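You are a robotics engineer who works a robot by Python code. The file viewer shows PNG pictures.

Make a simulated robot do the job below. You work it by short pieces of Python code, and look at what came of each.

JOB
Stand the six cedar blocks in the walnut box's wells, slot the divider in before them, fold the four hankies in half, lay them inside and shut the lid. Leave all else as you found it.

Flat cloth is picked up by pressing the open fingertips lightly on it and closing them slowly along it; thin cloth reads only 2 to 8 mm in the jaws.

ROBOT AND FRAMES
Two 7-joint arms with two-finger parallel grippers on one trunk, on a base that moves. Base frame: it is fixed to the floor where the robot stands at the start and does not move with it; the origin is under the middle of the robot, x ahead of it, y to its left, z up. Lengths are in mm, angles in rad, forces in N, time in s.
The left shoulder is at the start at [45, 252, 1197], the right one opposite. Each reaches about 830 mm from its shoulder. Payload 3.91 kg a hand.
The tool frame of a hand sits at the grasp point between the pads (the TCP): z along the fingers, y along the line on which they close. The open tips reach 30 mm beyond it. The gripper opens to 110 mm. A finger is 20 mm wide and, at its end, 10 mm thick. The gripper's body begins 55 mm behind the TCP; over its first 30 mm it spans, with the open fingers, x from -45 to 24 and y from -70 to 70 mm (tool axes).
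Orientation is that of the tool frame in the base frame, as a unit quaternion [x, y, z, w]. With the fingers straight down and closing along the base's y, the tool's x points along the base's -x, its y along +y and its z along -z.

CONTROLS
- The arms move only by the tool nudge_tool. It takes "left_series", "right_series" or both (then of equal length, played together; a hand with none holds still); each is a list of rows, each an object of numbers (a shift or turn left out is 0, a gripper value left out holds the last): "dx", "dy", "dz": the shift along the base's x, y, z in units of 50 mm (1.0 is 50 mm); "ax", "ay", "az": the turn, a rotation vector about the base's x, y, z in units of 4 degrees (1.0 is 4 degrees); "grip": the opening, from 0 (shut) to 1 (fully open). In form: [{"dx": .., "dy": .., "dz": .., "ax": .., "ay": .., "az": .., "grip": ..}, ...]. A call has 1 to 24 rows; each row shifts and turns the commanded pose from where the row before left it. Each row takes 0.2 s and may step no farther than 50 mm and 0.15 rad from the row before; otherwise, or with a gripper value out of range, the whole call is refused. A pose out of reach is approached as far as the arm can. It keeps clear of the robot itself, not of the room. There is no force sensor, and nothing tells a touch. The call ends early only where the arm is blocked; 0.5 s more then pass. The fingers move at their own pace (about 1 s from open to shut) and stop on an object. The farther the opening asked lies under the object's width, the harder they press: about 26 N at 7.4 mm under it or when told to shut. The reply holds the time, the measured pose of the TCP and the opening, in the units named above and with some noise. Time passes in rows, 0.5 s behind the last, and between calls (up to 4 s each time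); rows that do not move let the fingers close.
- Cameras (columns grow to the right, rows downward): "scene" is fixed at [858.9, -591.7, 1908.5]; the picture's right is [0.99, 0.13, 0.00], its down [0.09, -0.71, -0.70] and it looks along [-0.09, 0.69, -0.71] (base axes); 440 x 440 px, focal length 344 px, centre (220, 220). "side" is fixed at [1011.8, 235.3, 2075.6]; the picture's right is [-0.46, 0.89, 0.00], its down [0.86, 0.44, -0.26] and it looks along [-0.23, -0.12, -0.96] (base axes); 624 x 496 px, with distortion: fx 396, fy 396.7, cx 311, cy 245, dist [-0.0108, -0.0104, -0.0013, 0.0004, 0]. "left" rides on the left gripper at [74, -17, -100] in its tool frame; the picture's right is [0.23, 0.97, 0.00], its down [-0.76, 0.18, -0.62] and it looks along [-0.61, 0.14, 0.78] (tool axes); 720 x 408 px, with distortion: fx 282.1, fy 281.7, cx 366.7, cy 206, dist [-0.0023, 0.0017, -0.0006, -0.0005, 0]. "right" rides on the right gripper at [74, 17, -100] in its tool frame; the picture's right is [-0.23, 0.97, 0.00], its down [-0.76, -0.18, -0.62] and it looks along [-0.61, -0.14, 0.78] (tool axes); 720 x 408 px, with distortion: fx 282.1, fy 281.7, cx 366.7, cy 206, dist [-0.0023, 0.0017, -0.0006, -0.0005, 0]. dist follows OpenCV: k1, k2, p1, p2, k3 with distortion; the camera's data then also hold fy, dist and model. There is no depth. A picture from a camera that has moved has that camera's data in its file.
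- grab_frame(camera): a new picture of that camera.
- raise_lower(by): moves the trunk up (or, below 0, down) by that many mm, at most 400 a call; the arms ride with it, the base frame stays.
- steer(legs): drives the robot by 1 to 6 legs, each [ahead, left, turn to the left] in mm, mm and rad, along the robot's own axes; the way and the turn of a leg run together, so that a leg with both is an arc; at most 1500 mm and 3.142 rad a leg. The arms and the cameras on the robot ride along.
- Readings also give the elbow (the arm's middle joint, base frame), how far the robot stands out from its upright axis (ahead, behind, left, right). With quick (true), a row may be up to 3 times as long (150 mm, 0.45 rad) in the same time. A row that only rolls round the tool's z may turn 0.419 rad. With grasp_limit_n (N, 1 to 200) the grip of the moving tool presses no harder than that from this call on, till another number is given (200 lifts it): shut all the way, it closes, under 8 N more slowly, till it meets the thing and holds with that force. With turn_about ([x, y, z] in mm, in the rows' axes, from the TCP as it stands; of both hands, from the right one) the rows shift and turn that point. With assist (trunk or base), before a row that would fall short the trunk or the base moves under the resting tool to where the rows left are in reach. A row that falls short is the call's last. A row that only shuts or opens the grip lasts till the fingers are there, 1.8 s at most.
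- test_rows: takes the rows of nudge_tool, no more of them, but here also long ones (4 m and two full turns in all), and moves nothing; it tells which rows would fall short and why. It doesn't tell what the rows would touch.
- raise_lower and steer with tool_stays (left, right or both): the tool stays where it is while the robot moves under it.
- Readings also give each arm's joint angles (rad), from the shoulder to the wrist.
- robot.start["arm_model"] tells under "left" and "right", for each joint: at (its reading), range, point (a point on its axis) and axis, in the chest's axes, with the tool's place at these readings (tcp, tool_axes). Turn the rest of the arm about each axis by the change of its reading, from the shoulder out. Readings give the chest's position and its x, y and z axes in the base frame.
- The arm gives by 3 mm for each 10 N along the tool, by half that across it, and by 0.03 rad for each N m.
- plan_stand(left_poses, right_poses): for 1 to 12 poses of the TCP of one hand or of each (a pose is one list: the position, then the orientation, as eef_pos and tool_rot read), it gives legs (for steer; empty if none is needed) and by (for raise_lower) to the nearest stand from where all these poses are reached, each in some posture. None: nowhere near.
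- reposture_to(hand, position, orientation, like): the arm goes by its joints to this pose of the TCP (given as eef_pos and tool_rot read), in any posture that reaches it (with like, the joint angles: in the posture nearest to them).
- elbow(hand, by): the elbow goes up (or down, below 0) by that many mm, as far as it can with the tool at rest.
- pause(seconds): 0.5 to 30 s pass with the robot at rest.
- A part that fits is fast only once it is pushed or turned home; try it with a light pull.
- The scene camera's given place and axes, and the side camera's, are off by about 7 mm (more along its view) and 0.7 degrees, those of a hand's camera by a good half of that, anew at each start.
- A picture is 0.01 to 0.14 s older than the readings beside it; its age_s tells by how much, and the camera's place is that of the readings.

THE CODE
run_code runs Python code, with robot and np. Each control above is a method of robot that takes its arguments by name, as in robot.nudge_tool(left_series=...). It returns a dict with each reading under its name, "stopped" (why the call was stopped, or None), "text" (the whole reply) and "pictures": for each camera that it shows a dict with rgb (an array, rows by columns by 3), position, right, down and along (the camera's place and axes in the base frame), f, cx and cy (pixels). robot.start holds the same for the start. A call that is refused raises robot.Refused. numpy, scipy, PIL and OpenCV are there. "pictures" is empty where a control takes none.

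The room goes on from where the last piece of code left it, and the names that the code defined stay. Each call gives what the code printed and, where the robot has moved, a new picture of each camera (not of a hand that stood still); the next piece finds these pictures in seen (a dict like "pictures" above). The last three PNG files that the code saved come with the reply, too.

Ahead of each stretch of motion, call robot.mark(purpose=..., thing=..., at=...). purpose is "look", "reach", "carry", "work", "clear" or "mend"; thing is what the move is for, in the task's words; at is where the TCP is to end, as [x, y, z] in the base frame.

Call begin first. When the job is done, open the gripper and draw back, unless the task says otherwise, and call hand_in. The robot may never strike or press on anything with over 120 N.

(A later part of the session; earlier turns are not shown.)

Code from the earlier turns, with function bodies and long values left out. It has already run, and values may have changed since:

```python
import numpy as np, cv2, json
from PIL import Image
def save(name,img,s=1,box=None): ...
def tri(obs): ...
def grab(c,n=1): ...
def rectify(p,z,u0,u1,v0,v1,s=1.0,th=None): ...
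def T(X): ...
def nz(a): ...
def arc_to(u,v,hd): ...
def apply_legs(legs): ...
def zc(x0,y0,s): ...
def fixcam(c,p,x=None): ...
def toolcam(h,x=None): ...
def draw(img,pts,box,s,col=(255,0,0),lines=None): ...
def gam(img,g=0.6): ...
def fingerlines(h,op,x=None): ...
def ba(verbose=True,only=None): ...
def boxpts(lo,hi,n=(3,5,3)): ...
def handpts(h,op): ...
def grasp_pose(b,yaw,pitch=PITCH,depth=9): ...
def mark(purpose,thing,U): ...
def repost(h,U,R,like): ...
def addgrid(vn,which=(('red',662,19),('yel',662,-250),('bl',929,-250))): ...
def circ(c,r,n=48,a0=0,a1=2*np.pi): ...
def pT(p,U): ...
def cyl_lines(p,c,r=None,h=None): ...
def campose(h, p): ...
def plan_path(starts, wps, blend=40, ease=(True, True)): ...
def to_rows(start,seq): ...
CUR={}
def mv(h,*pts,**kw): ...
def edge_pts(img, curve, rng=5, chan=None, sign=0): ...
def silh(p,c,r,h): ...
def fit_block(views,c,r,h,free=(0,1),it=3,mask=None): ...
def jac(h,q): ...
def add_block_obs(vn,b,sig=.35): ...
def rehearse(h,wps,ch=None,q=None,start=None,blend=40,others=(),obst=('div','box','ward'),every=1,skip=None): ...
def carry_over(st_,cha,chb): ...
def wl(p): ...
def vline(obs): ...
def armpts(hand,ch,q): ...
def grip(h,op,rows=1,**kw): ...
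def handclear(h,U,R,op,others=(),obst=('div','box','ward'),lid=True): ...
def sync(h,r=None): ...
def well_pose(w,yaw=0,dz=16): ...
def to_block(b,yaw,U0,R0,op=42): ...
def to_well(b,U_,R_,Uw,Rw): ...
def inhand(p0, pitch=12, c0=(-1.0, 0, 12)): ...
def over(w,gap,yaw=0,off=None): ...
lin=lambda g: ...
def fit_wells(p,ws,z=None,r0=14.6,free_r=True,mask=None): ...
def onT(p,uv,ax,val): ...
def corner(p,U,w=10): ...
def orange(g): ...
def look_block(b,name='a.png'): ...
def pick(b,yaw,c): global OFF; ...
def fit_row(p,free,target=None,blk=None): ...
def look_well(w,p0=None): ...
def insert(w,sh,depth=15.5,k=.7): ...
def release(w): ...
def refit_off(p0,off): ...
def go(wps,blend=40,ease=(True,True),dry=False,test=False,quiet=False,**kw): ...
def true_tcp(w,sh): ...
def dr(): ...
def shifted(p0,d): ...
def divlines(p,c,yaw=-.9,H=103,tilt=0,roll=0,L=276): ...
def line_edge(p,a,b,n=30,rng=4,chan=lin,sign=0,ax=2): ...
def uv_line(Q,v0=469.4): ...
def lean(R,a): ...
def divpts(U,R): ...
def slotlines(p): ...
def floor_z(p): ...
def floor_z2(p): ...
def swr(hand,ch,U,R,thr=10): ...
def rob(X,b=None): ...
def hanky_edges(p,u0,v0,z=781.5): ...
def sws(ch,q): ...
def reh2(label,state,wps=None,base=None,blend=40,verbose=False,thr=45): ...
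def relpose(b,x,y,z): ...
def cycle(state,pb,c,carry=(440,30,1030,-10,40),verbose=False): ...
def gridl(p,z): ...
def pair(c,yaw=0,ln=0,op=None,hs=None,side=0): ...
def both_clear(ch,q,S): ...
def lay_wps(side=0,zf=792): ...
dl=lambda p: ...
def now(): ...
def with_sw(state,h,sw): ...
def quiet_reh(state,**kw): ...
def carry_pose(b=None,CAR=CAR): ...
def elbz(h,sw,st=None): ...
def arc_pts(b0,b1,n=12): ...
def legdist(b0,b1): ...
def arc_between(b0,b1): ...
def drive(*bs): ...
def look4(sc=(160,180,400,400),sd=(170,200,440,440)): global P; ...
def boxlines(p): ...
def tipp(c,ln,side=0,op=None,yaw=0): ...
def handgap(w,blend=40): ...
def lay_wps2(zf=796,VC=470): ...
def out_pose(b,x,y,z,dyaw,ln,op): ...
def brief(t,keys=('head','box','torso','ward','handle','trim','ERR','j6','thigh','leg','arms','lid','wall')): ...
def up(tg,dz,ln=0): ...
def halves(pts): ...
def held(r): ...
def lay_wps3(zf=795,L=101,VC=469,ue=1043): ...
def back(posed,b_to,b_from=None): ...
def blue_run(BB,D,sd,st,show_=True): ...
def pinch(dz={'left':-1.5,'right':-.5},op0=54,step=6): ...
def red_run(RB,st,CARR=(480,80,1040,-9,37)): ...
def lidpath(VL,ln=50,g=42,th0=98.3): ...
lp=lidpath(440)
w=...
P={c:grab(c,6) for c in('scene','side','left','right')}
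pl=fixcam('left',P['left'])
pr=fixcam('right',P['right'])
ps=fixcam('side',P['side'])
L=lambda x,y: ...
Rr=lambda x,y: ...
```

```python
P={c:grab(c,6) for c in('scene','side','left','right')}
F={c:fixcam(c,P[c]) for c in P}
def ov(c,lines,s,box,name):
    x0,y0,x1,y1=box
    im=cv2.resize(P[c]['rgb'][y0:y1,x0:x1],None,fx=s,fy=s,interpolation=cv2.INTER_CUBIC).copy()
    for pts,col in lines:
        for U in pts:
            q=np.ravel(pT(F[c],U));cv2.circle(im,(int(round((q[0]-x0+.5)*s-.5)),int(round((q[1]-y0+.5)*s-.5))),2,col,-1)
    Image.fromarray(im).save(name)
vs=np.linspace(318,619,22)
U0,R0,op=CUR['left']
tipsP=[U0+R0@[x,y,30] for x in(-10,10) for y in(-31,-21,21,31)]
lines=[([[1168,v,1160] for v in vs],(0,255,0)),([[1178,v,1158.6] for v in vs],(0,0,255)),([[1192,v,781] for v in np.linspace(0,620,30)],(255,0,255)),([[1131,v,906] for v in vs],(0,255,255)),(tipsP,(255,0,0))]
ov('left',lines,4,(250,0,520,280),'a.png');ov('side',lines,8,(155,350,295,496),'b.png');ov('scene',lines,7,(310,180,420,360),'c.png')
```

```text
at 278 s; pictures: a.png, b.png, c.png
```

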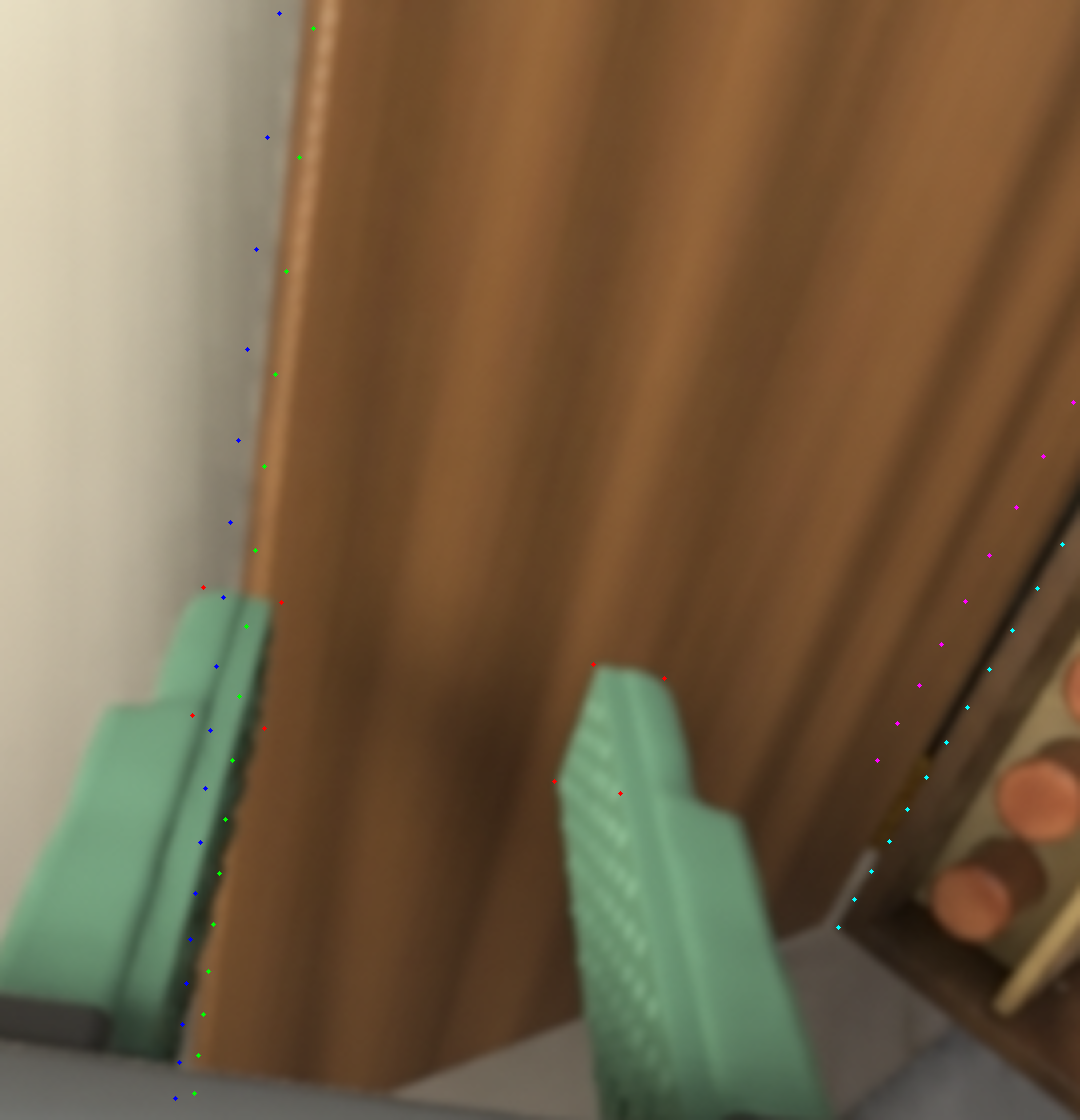

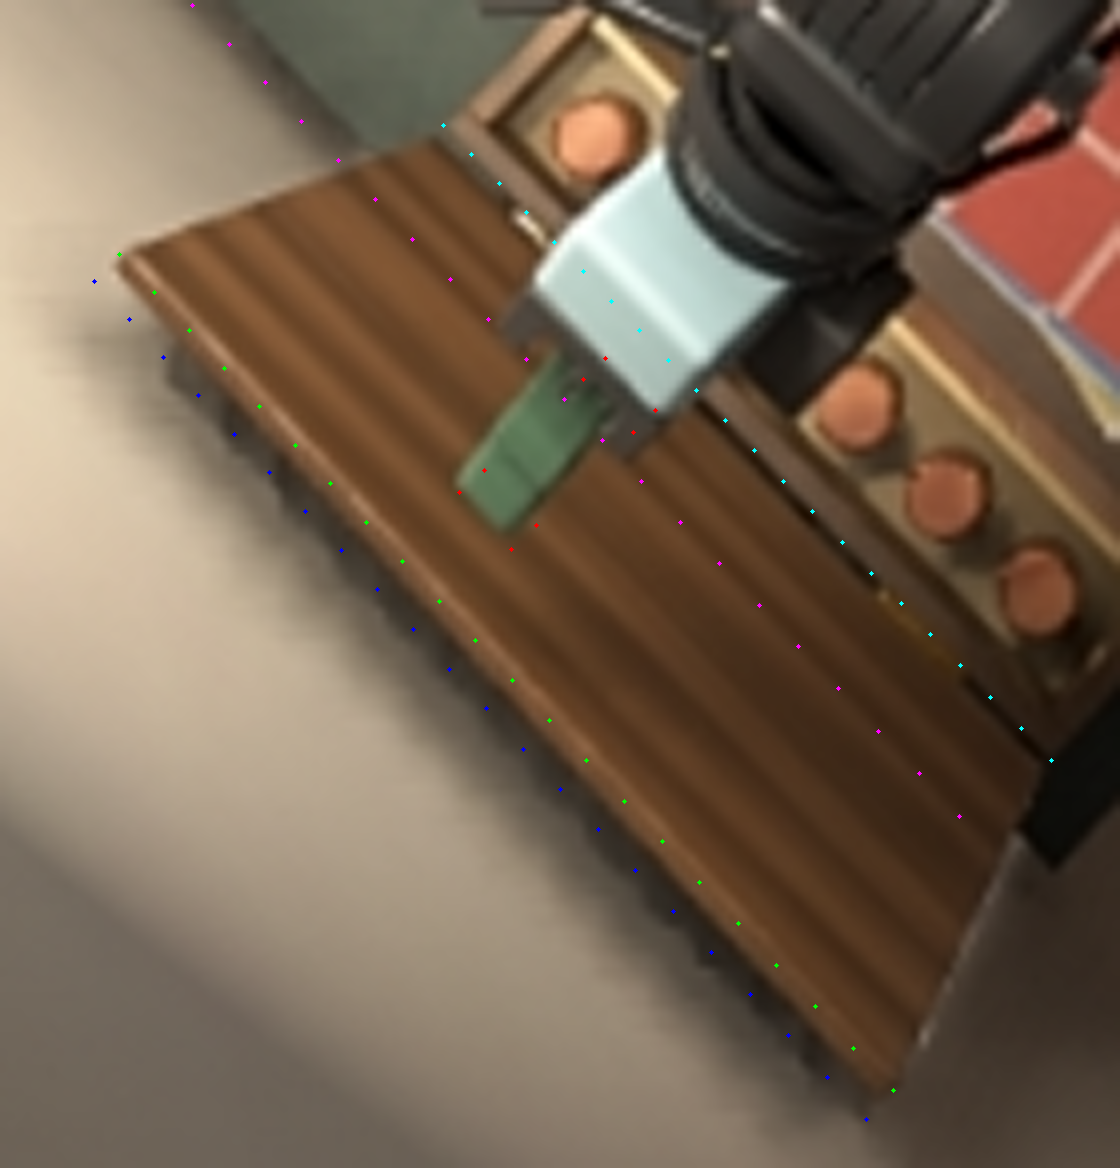

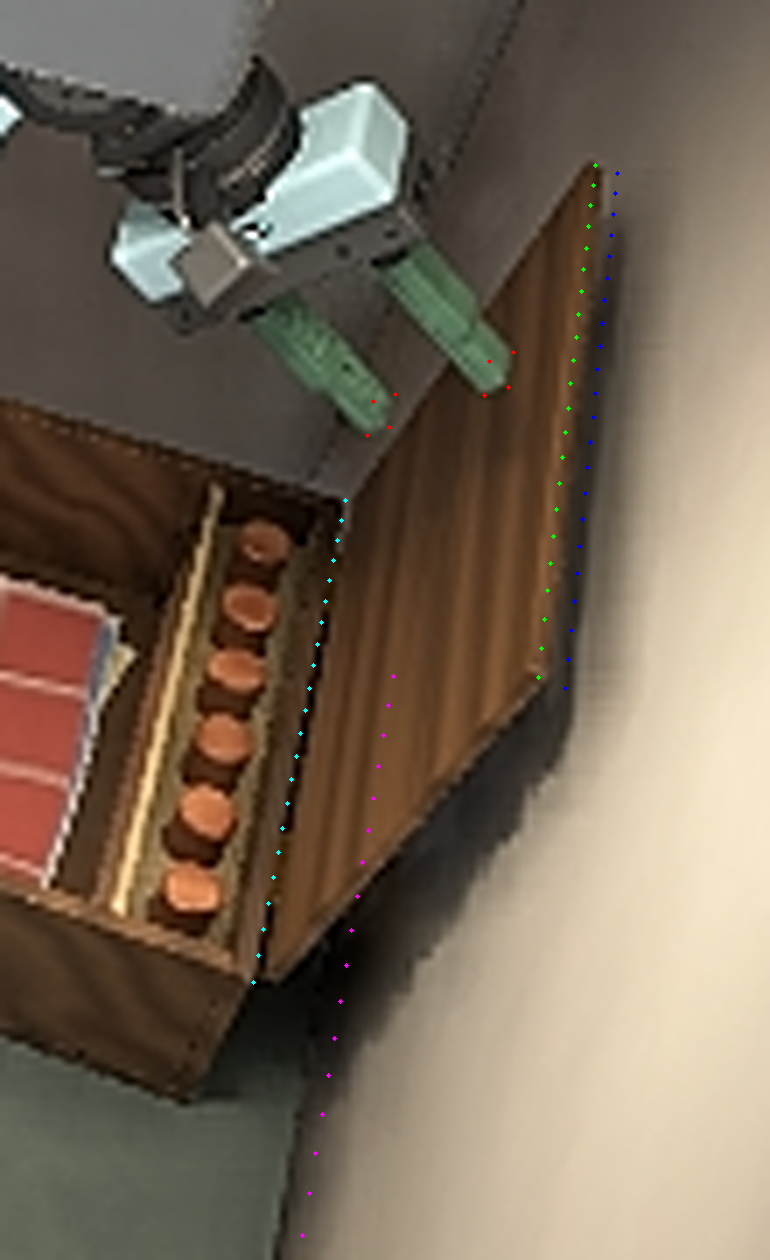

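```python
HG=np.array([1132.,907.]);LL=255.5;TK=9.
def lidpath2(VL,ln=50,g=42,th0=96.8):
    f=np.array([np.sin(np.radians(ln)),-np.cos(np.radians(ln))]);n=np.array([-f[1],f[0]]);out=[]
    for th in(th0,91,84,75,62,50,38,26,14,5,0):
        d=np.array([-np.cos(np.radians(th)),np.sin(np.radians(th))]);o=np.array([d[1],-d[0]])
        E=HG+LL*d;C=E+TK*o;de=ln-(90-th)
        if th>=84:
            s=np.interp(th,[84,91,th0],[22,15,9]);c=C+s*f-(g/2-(1 if th==th0 else 2))*n
        elif de>0:
            c=HG+(LL-np.interp(th,[50,75],[22,30]))*d+g/2*n
        else:
            c=E+np.interp(th,[0,14,38],[12,17,22])*f+g/2*n
        out.append((th,np.array([c[0],VL,c[1]])))
    return out
lp=lidpath2(440)
ln=50;f=np.array([np.sin(np.radians(ln)),-np.cos(np.radians(ln))]);n=np.array([-f[1],f[0]])
from PIL import ImageDraw
im=Image.new('RGB',(1200,1100),'white');dr=ImageDraw.Draw(im)
X=lambda p:((p[0]-820)*3,(1230-p[1])*3)
dr.rectangle([X((891,906)),X((1130,870))],outline='brown');dr.line([X((1192,870)),X((1192,1230))],fill='black')
for (th,c),col in zip(lp,['red','green','blue']*5):
    d=np.array([-np.cos(np.radians(th)),np.sin(np.radians(th))]);o=np.array([d[1],-d[0]]);E=HG+LL*d
    dr.polygon([X(HG),X(E),X(E+TK*o),X(HG+TK*o)],outline=col)
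    c2=c[[0,2]]
    for s in(1,-1):
        a=c2+s*21*n;dr.polygon([X(a),X(a+s*10*n),X(a+s*10*n-40*f),X(a-40*f)],outline=col)
    print(th,c.round(1))
im.save('a.png')
we=[({'left':tipp(lp[0][1]+[-13,0,14],50,0,42)},18),({'left':tipp(lp[0][1],50,0,42)},8)]
wa=[({'left':tipp(c,50,0,42)},12 if i==0 else 22) for i,(t,c) in enumerate(lp[1:])]
go(we+wa[:9],blend=10,test=True)
st=now();s1=reh2('engage',st,wps=we,blend=10);s2=reh2('arc',s1,wps=wa,blend=15,verbose=True)
```

```text
96.8 [1165.2  440.  1138.5]
91 [1144.7  440.  1138.1]
84 [1118.9  440.  1133.3]
75 [1087.1  440.  1140.9]
62 [1037.7  440.  1125.9]
50 [ 995.4  440.  1102. ]
38 [ 961.   440.  1066.2]
26 [ 930.8  440.  1022.6]
14 [910.6 440.  974. ]
5 [901.5 440.  936.5]
0 [899.2 440.  915.4]
23 rows: every row is in reach
  engage   n6 {'l': 15, 'r': 91} mid [1030.  284. 1088.] {'l.torso': 26, 'l.fing-lid': 0, 'r.j4': 31}
      [1136.  440. 1158.] {'l': 15, 'r': 91} {'l.torso': 27, 'l.fing-lid': 0, 'r.j4': 31}
      [1123.  440. 1157.] {'l': 15, 'r': 91} {'l.torso': 28, 'l.fing-lid': 0, 'r.j4': 31}
      [1104.  440. 1154.] {'l': 14, 'r': 91} {'l.torso': 31, 'l.fing-lid': 16, 'r.j4': 31}
      [1083.  440. 1156.] {'l': 14, 'r': 91} {'l.torso': 33, 'l.fing-lid': 37, 'r.j4': 31}
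      [1061.  440. 1158.] {'l': 14, 'r': 91} {'l.torso': 36, 'r.j4': 31}
      [1041.  440. 1153.] {'l': 14, 'r': 91} {'l.torso': 38, 'r.j4': 31}
      [1020.  440. 1146.] {'l': 14, 'r': 91} {'l.torso': 41, 'r.j4': 31}
      [1001.  440. 1137.] {'l': 14, 'r': 91} {'l.torso': 43, 'r.j4': 31}
      [ 982.  440. 1127.] {'l': 14, 'r': 91} {'r.j4': 31}
      [ 965.  440. 1113.] {'l': 14, 'r': 91} {'r.j4': 31}
      [ 950.  440. 1098.] {'l': 14, 'r': 91} {'r.j4': 31}
      [ 936.  440. 1082.] {'l': 15, 'r': 91} {'r.j4': 31}
      [ 923.  440. 1064.] {'l': 15, 'r': 91} {'r.j4': 31}
      [ 911.  440. 1047.] {'l': 15, 'r': 91} {'r.j4': 31}
      [ 902.  440. 1027.] {'l': 15, 'r': 91} {'r.j4': 31}
      [ 894.  440. 1008.] {'l': 16, 'r': 91} {'r.j4': 31}
      [886. 440. 987.] {'l': 16, 'r': 91} {'l.fing-front': 38, 'r.j4': 31}
      [881. 440. 966.] {'l': 16, 'r': 91} {'l.fing-front': 18, 'r.j4': 31}
      [877. 440. 945.] {'l': 16, 'r': 91} {'l.fing-front': 5, 'r.j4': 31}
      [876. 440. 935.] {'l': 17, 'r': 91} {'l.fing-front': 5, 'r.j4': 31}
  arc      n20 {'l': 17, 'r': 91} mid [897. 284. 976.] {'l.torso': 27, 'l.fing-lid': 0, 'r.j4': 31, 'l.fing-front': 5}
at 278 s; pictures: scene, side, a.png
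```

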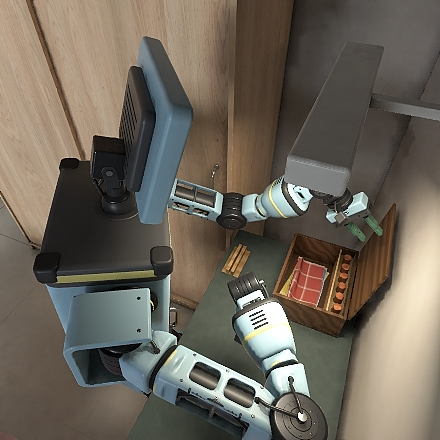

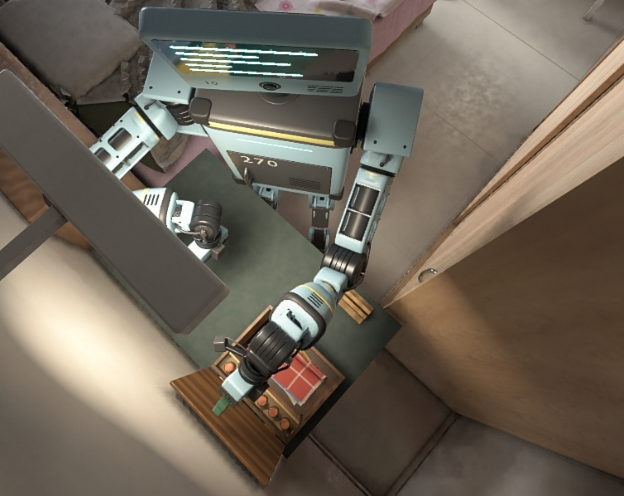

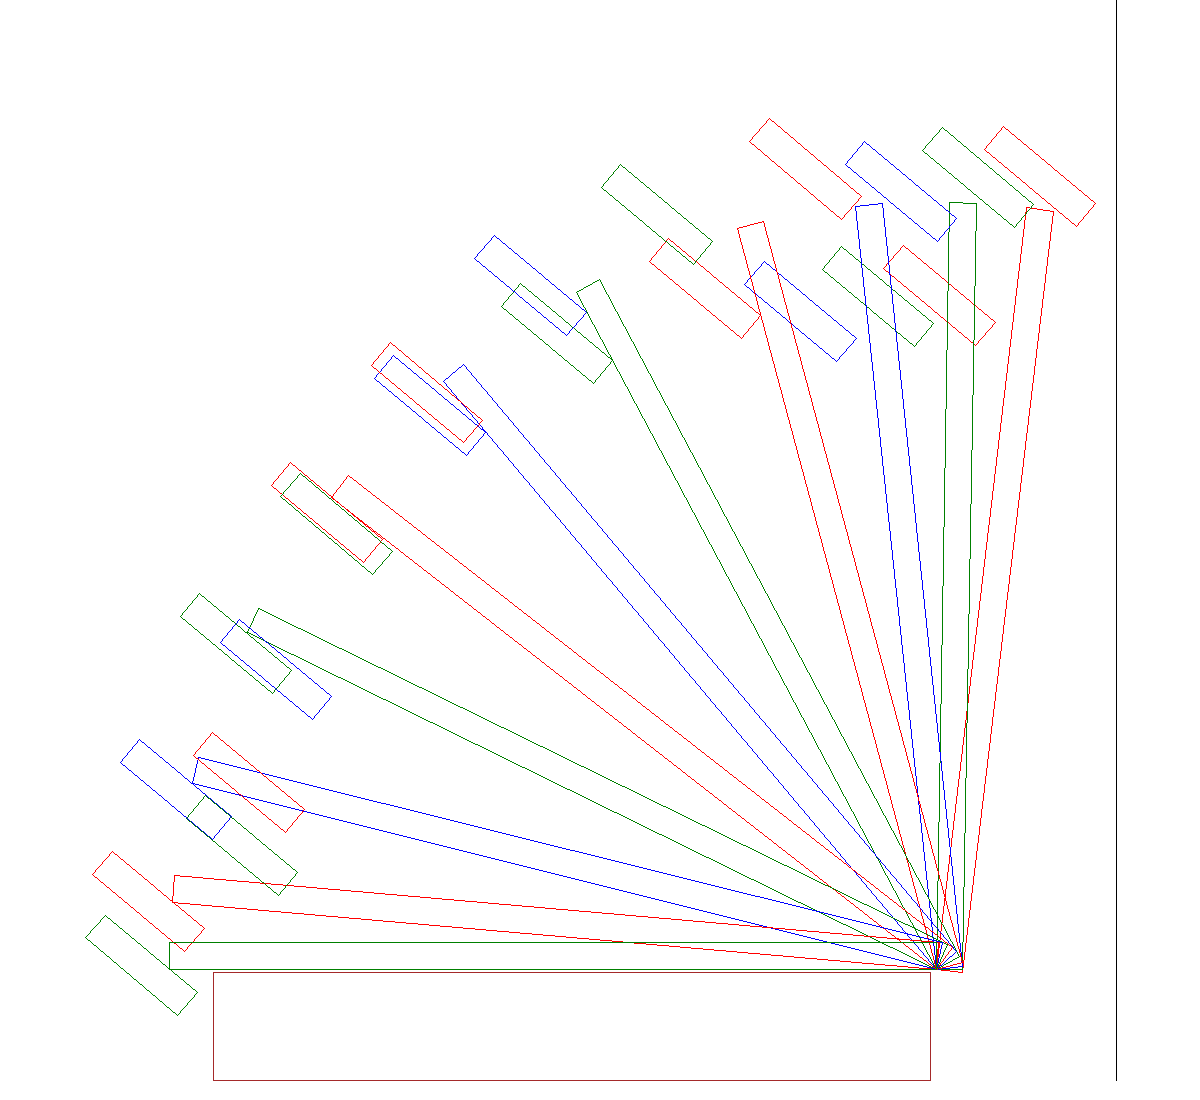

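```python
go(we,blend=10)
P={c:grab(c,4) for c in('scene','side','left')}
F={c:fixcam(c,P[c]) for c in P}
U0,R0,op=CUR['left']
tipsP=[U0+R0@[x,y,30] for x in(-10,10) for y in(-31,-21,21,31)]
print('tips mid',(U0+R0@[0,0,30]).round(1))
lines=[([[1162.3,v,1160.7] for v in vs],(0,255,0)),([[1171.2,v,1159.6] for v in vs],(0,0,255)),([[1132,v,907] for v in vs],(0,255,255)),(tipsP,(255,0,0))]
ov('left',lines,4,(230,0,500,280),'a.png');ov('side',lines,8,(155,350,295,496),'b.png');ov('scene',lines,7,(310,180,420,360),'c.png')
```

```text
t 279.7 stopped None base [559.1  85.8  32.8] chest [ 542.7   77.5 1262.4] bow 6.8 out [720.0, 280.0, 316.0, 511.0]
  left [1140.8  434.8 1156.9] ypr [ 89.6   0.1 -50.3] open 42.3 q [ 1.24 -0.19 -0.38  1.02  0.38 -1.24  1.49] sw 15 elbow [ 720.  406. 1144.] {'torso': 25}
   err left [-1.2  -5.13  0.42] [ 0.12 -0.16 -0.35] rows 6
tips mid [1164.1  434.8 1139. ]
at 280 s; pictures: scene, left, side, a.png, b.png, c.png
```

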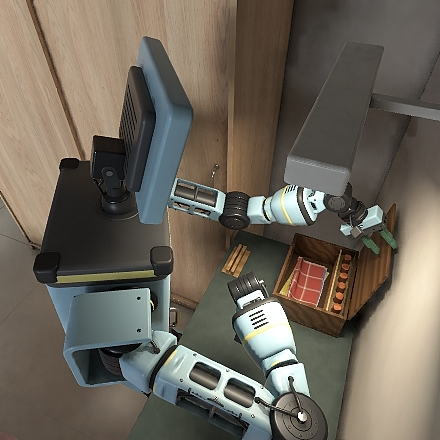

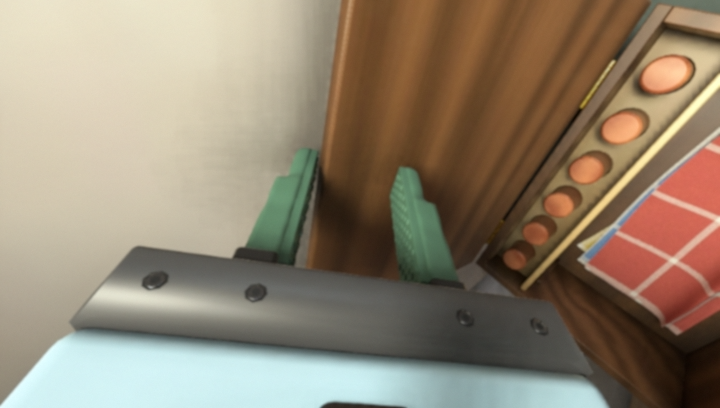

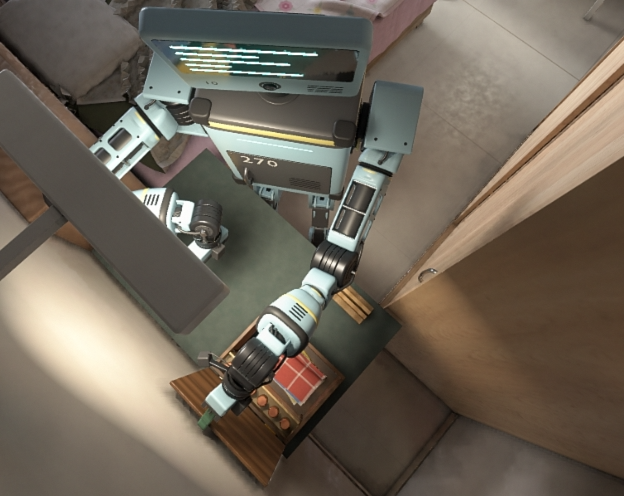

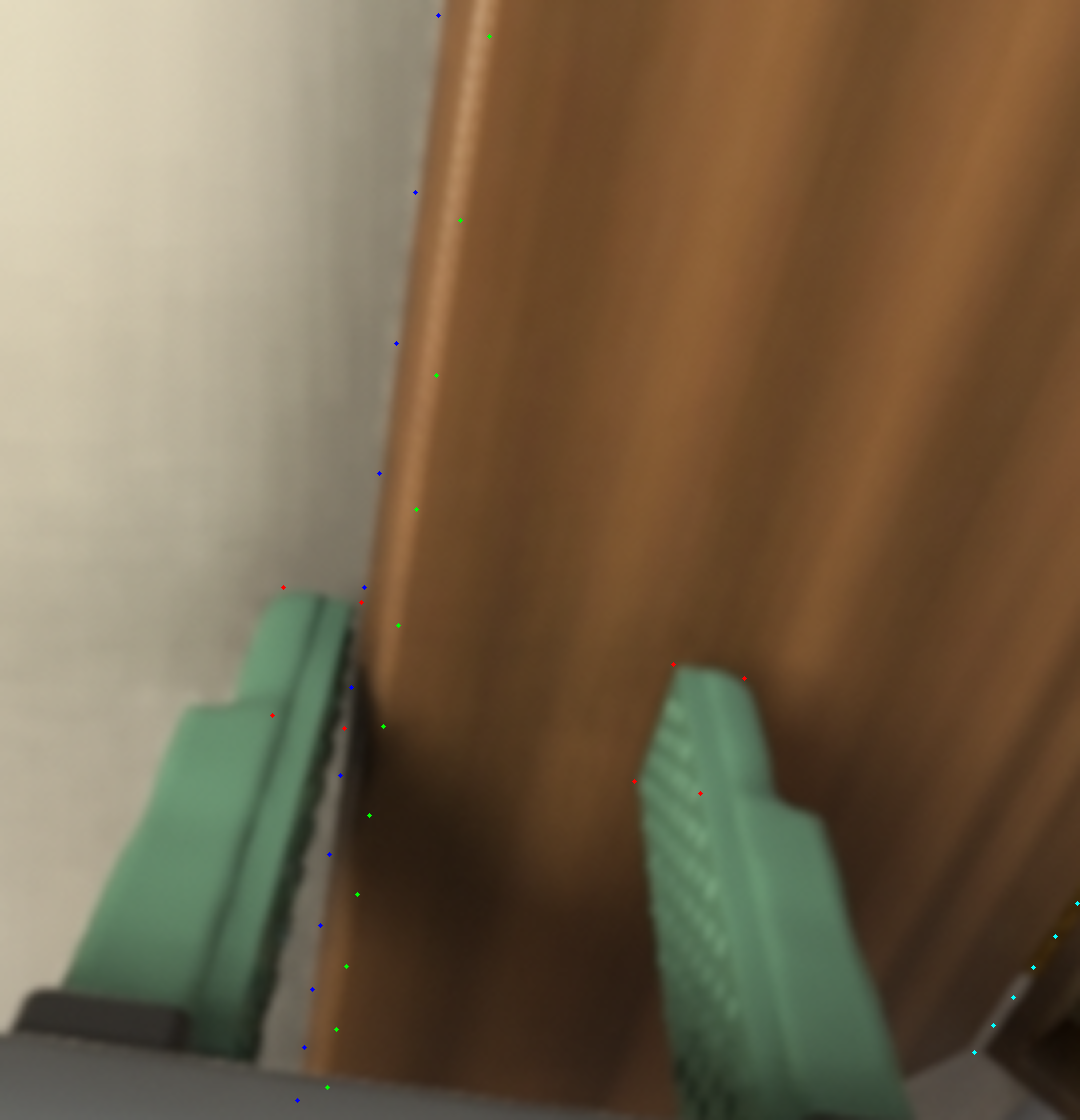

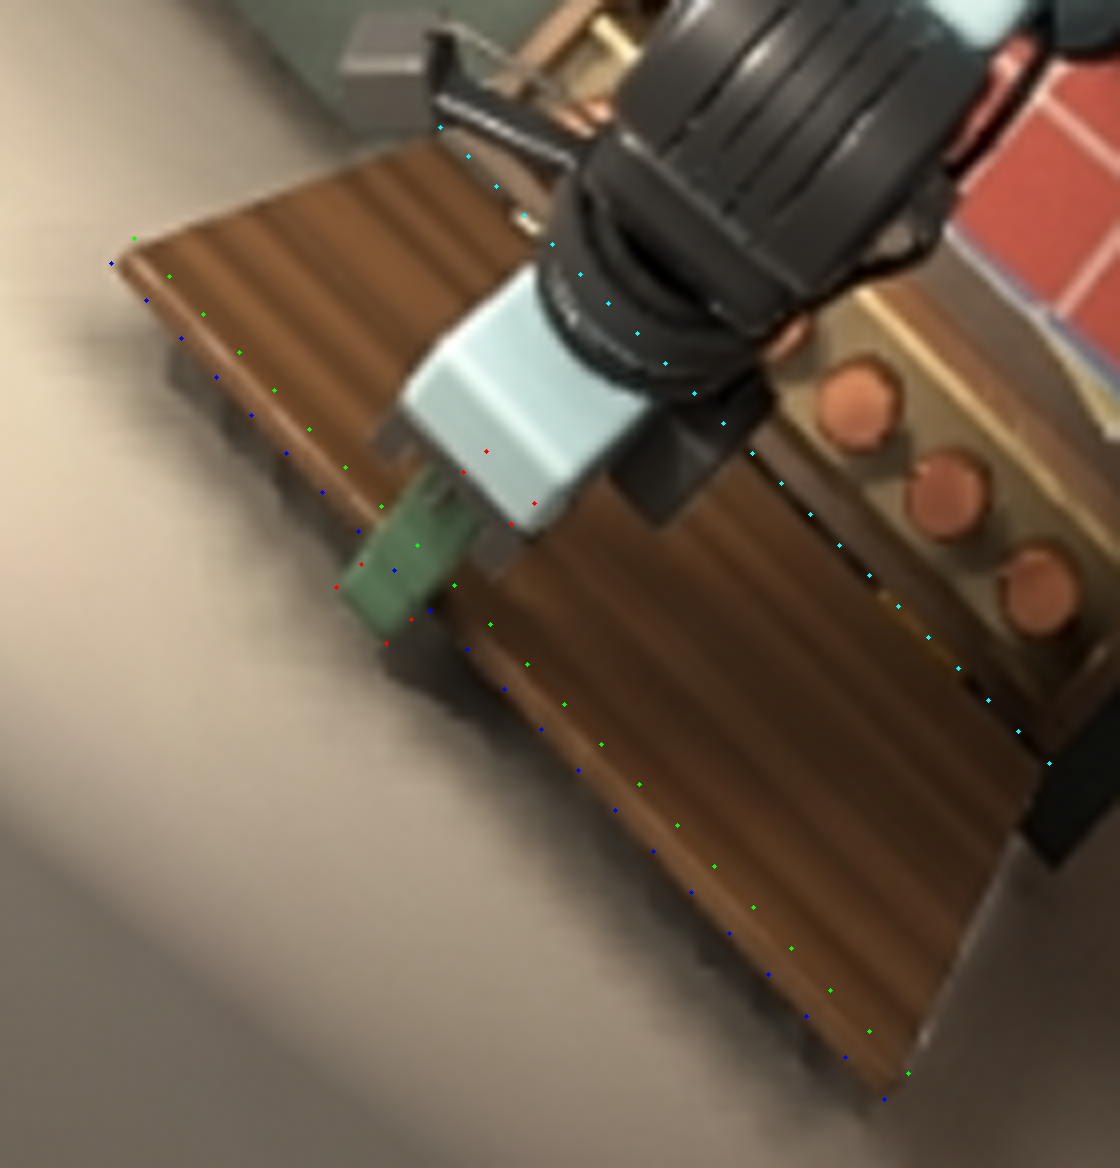

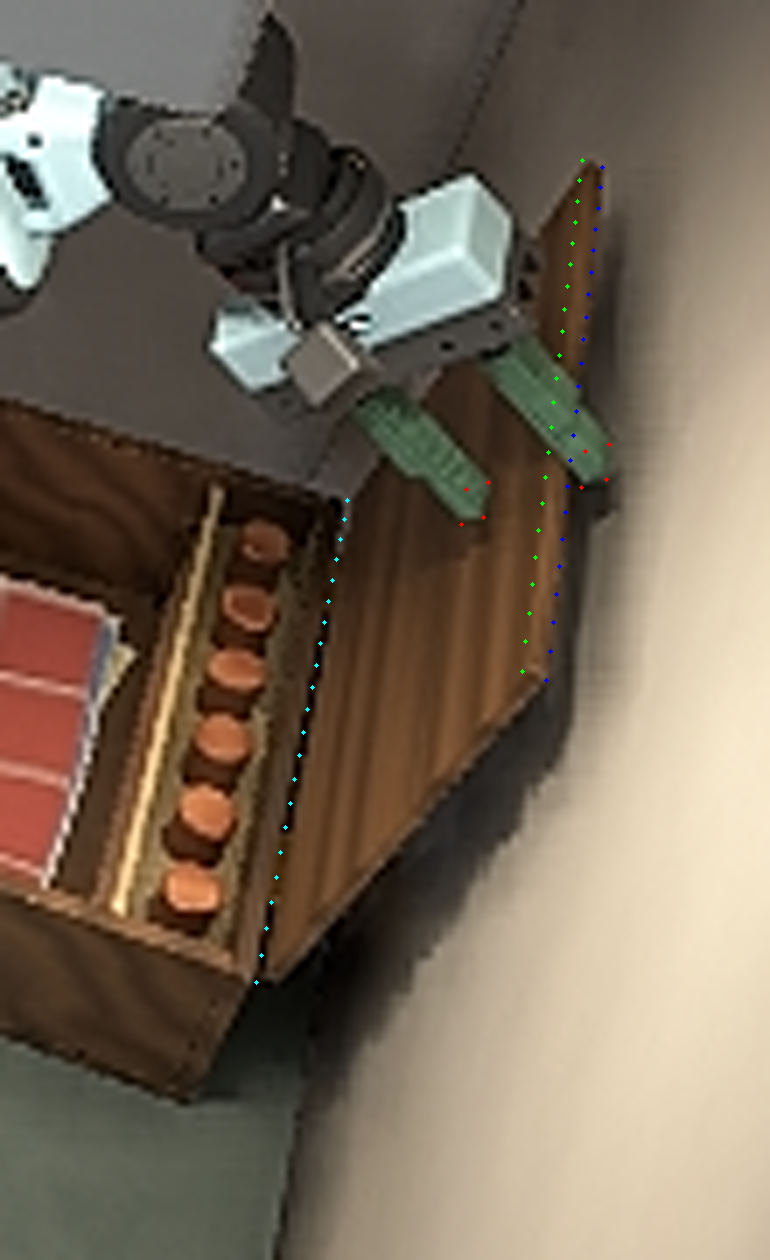

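```python
def dv(th):return np.array([-np.cos(np.radians(th)),np.sin(np.radians(th))])
pts=[[1144.7,1135.5],[1118.9,1131.5]]+[HG+(LL-e)*dv(th)+21*n for th,e in((75,38),(62,32),(50,27))]+[HG+LL*dv(th)+e*f+21*n for th,e in((38,24),(26,22),(14,19))]
pts=[np.array([p[0],438,p[1]]) for p in pts];print(np.round(pts,1))
wa=[({'left':tipp(c,50,0,42)},(12,18)[i] if i<2 else 24) for i,c in enumerate(pts)]
mark('work','lid',tipp([899,438,912],50,0,42)[0])
go(wa,blend=15)
P={c:grab(c,4) for c in('scene','side','left')}
F={c:fixcam(c,P[c]) for c in P}
U0,R0,op=CUR['left']
tipsP=[U0+R0@[x,y,30] for x in(-10,10) for y in(-31,-21,21,31)]
print('tips mid',(U0+R0@[0,0,30]).round(1))
E=HG+LL*dv(14);C=E+TK*np.array([dv(14)[1],-dv(14)[0]])
lines=[([[E[0],v,E[1]] for v in vs],(0,255,0)),([[C[0],v,C[1]] for v in vs],(0,0,255)),([[1132,v,907] for v in vs],(0,255,255)),([[891,v,906] for v in vs],(255,0,255)),(tipsP,(255,0,0))]
ov('left',lines,3,(230,0,620,330),'a.png');ov('side',lines,6,(190,280,370,460),'b.png');ov('scene',lines,7,(250,190,390,350),'c.png')
```

```text
[[1144.7  438.  1135.5]
 [1118.9  438.  1131.5]
 [1089.2  438.  1133.2]
 [1040.6  438.  1120.4]
 [ 998.6  438.  1098.1]
 [ 962.5  438.  1065. ]
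 [ 932.7  438.  1020.9]
 [ 912.1  438.   972.7]]
t 283.2 stopped None base [559.1  85.8  32.8] chest [ 542.9   77.7 1262.1] bow 7.0 out [513.0, 280.0, 373.0, 511.0]
  left [889.4 442.9 990.5] ypr [ 90.2  -0.2 -50.2] open 42.2 q [ 0.38  0.2  -0.32  2.06  0.41 -1.35  1.5 ] sw 17 elbow [484. 405. 949.] {}
   err left [0.55 3.97 0.44] [-0.06  0.01  0.24] rows 16
tips mid [912.7 442.  973.1]
at 283 s; pictures: scene, left, side, a.png, b.png, c.png
```

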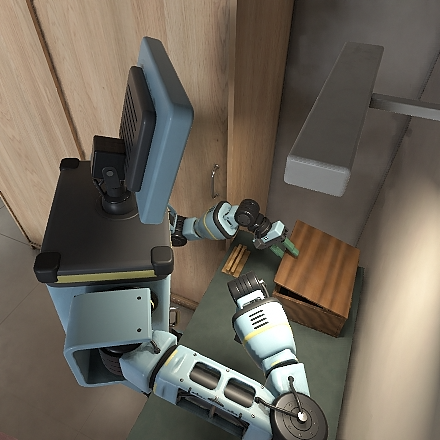

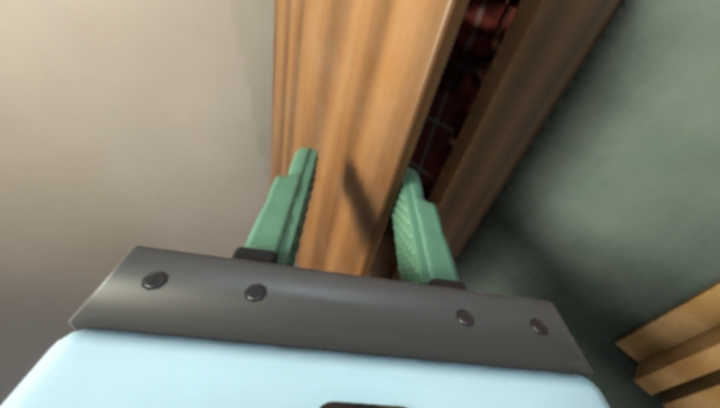

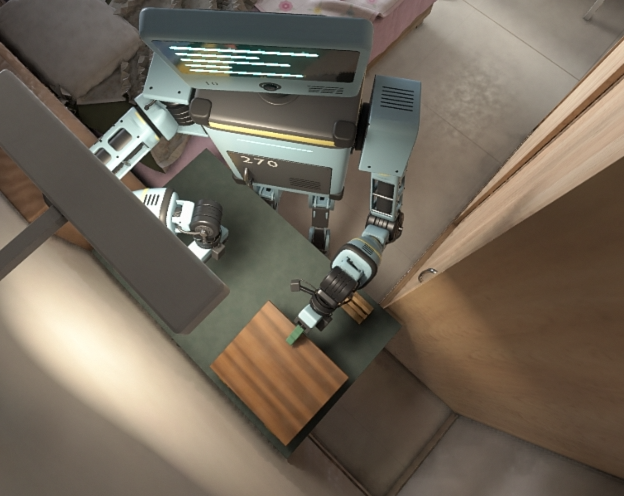

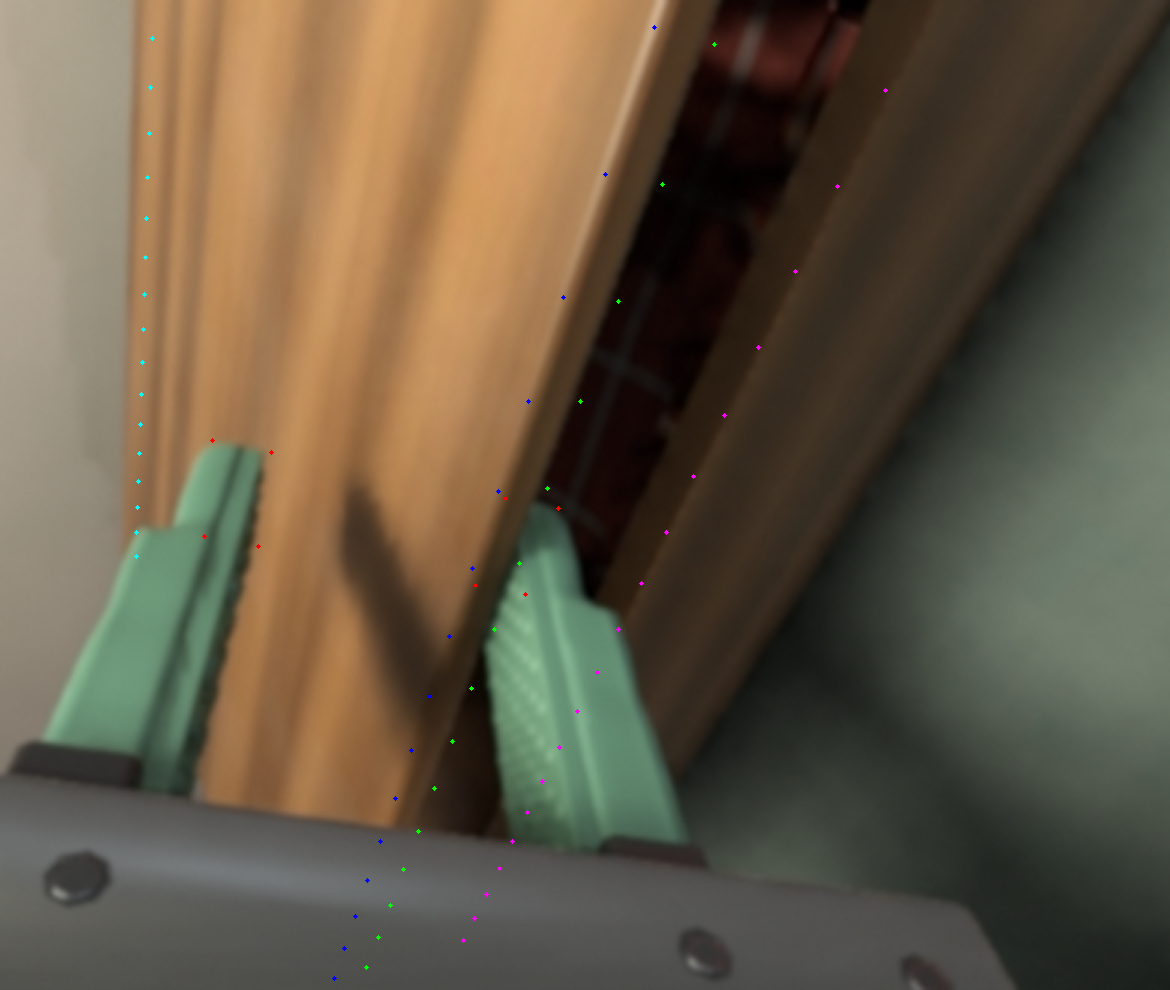

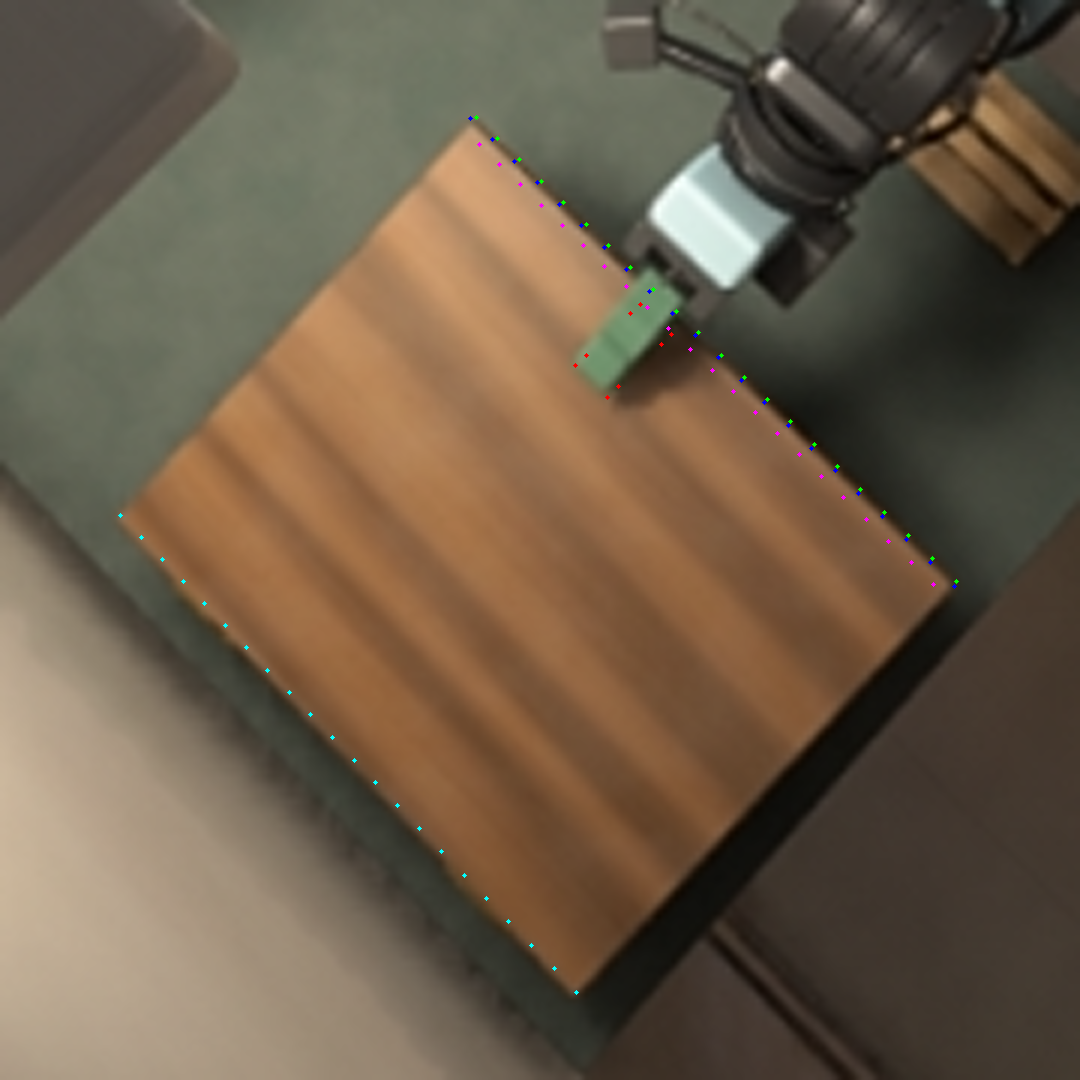

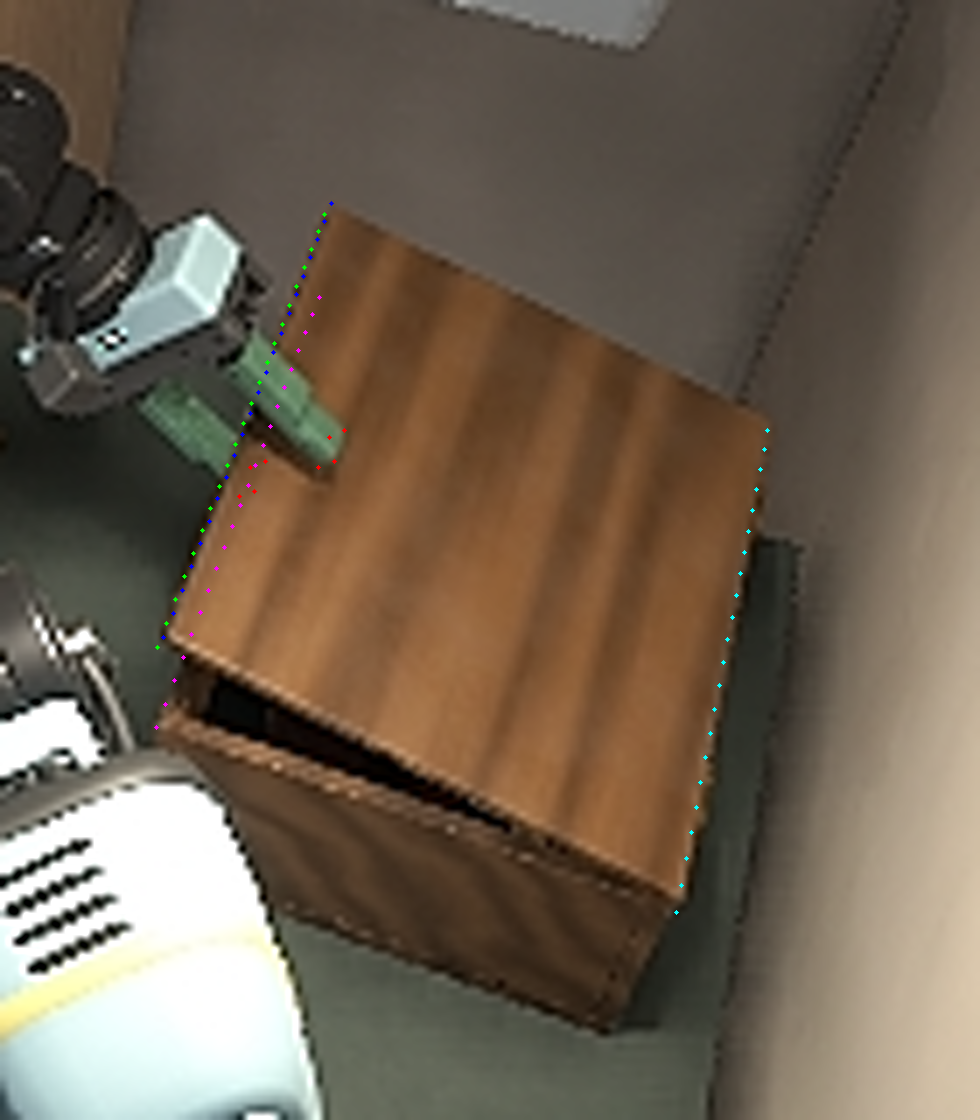

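```python
tips=[[889,921.5],[883,899.5]]
pts=[np.array([t[0]+21*n[0],441,t[1]+21*n[1]]) for t in tips];print(pts)
go([({'left':tipp(pts[0],50,0,42)},16),({'left':tipp(pts[1],50,0,42)},9)],blend=8)
P={c:grab(c,4) for c in('scene','side','left')}
F={c:fixcam(c,P[c]) for c in P}
U0,R0,op=CUR['left']
tipsP=[U0+R0@[x,y,30] for x in(-10,10) for y in(-31,-21,21,31)]
print('tips mid',(U0+R0@[0,0,30]).round(1))
lines=[([[878.5,v,907] for v in vs],(0,255,0)),([[878.5,v,915] for v in vs],(0,0,255)),([[1132,v,907] for v in vs],(0,255,255)),(tipsP,(255,0,0))]
ov('left',lines,3,(230,0,620,330),'a.png');ov('scene',lines,7,(250,190,390,350),'c.png')
```

```text
[array([902.5 , 441.  , 937.59]), array([896.5 , 441.  , 915.59])]
t 284.6 stopped None base [559.1  85.8  32.8] chest [ 543.    77.6 1262.2] bow 6.9 out [497.0, 280.0, 381.0, 511.0]
  left [871.6 439.6 934.1] ypr [ 90.2   0.  -50.2] open 41.9 q [ 0.24  0.22 -0.32  2.02  0.4  -1.18  1.44] sw 17 elbow [446. 390. 941.] {}
   err left [ 1.92 -2.32 -0.04] [ 0.04 -0.16  0.11] rows 6
tips mid [898.5 438.7 915.6]
at 285 s; pictures: scene, left, side, a.png, c.png
```

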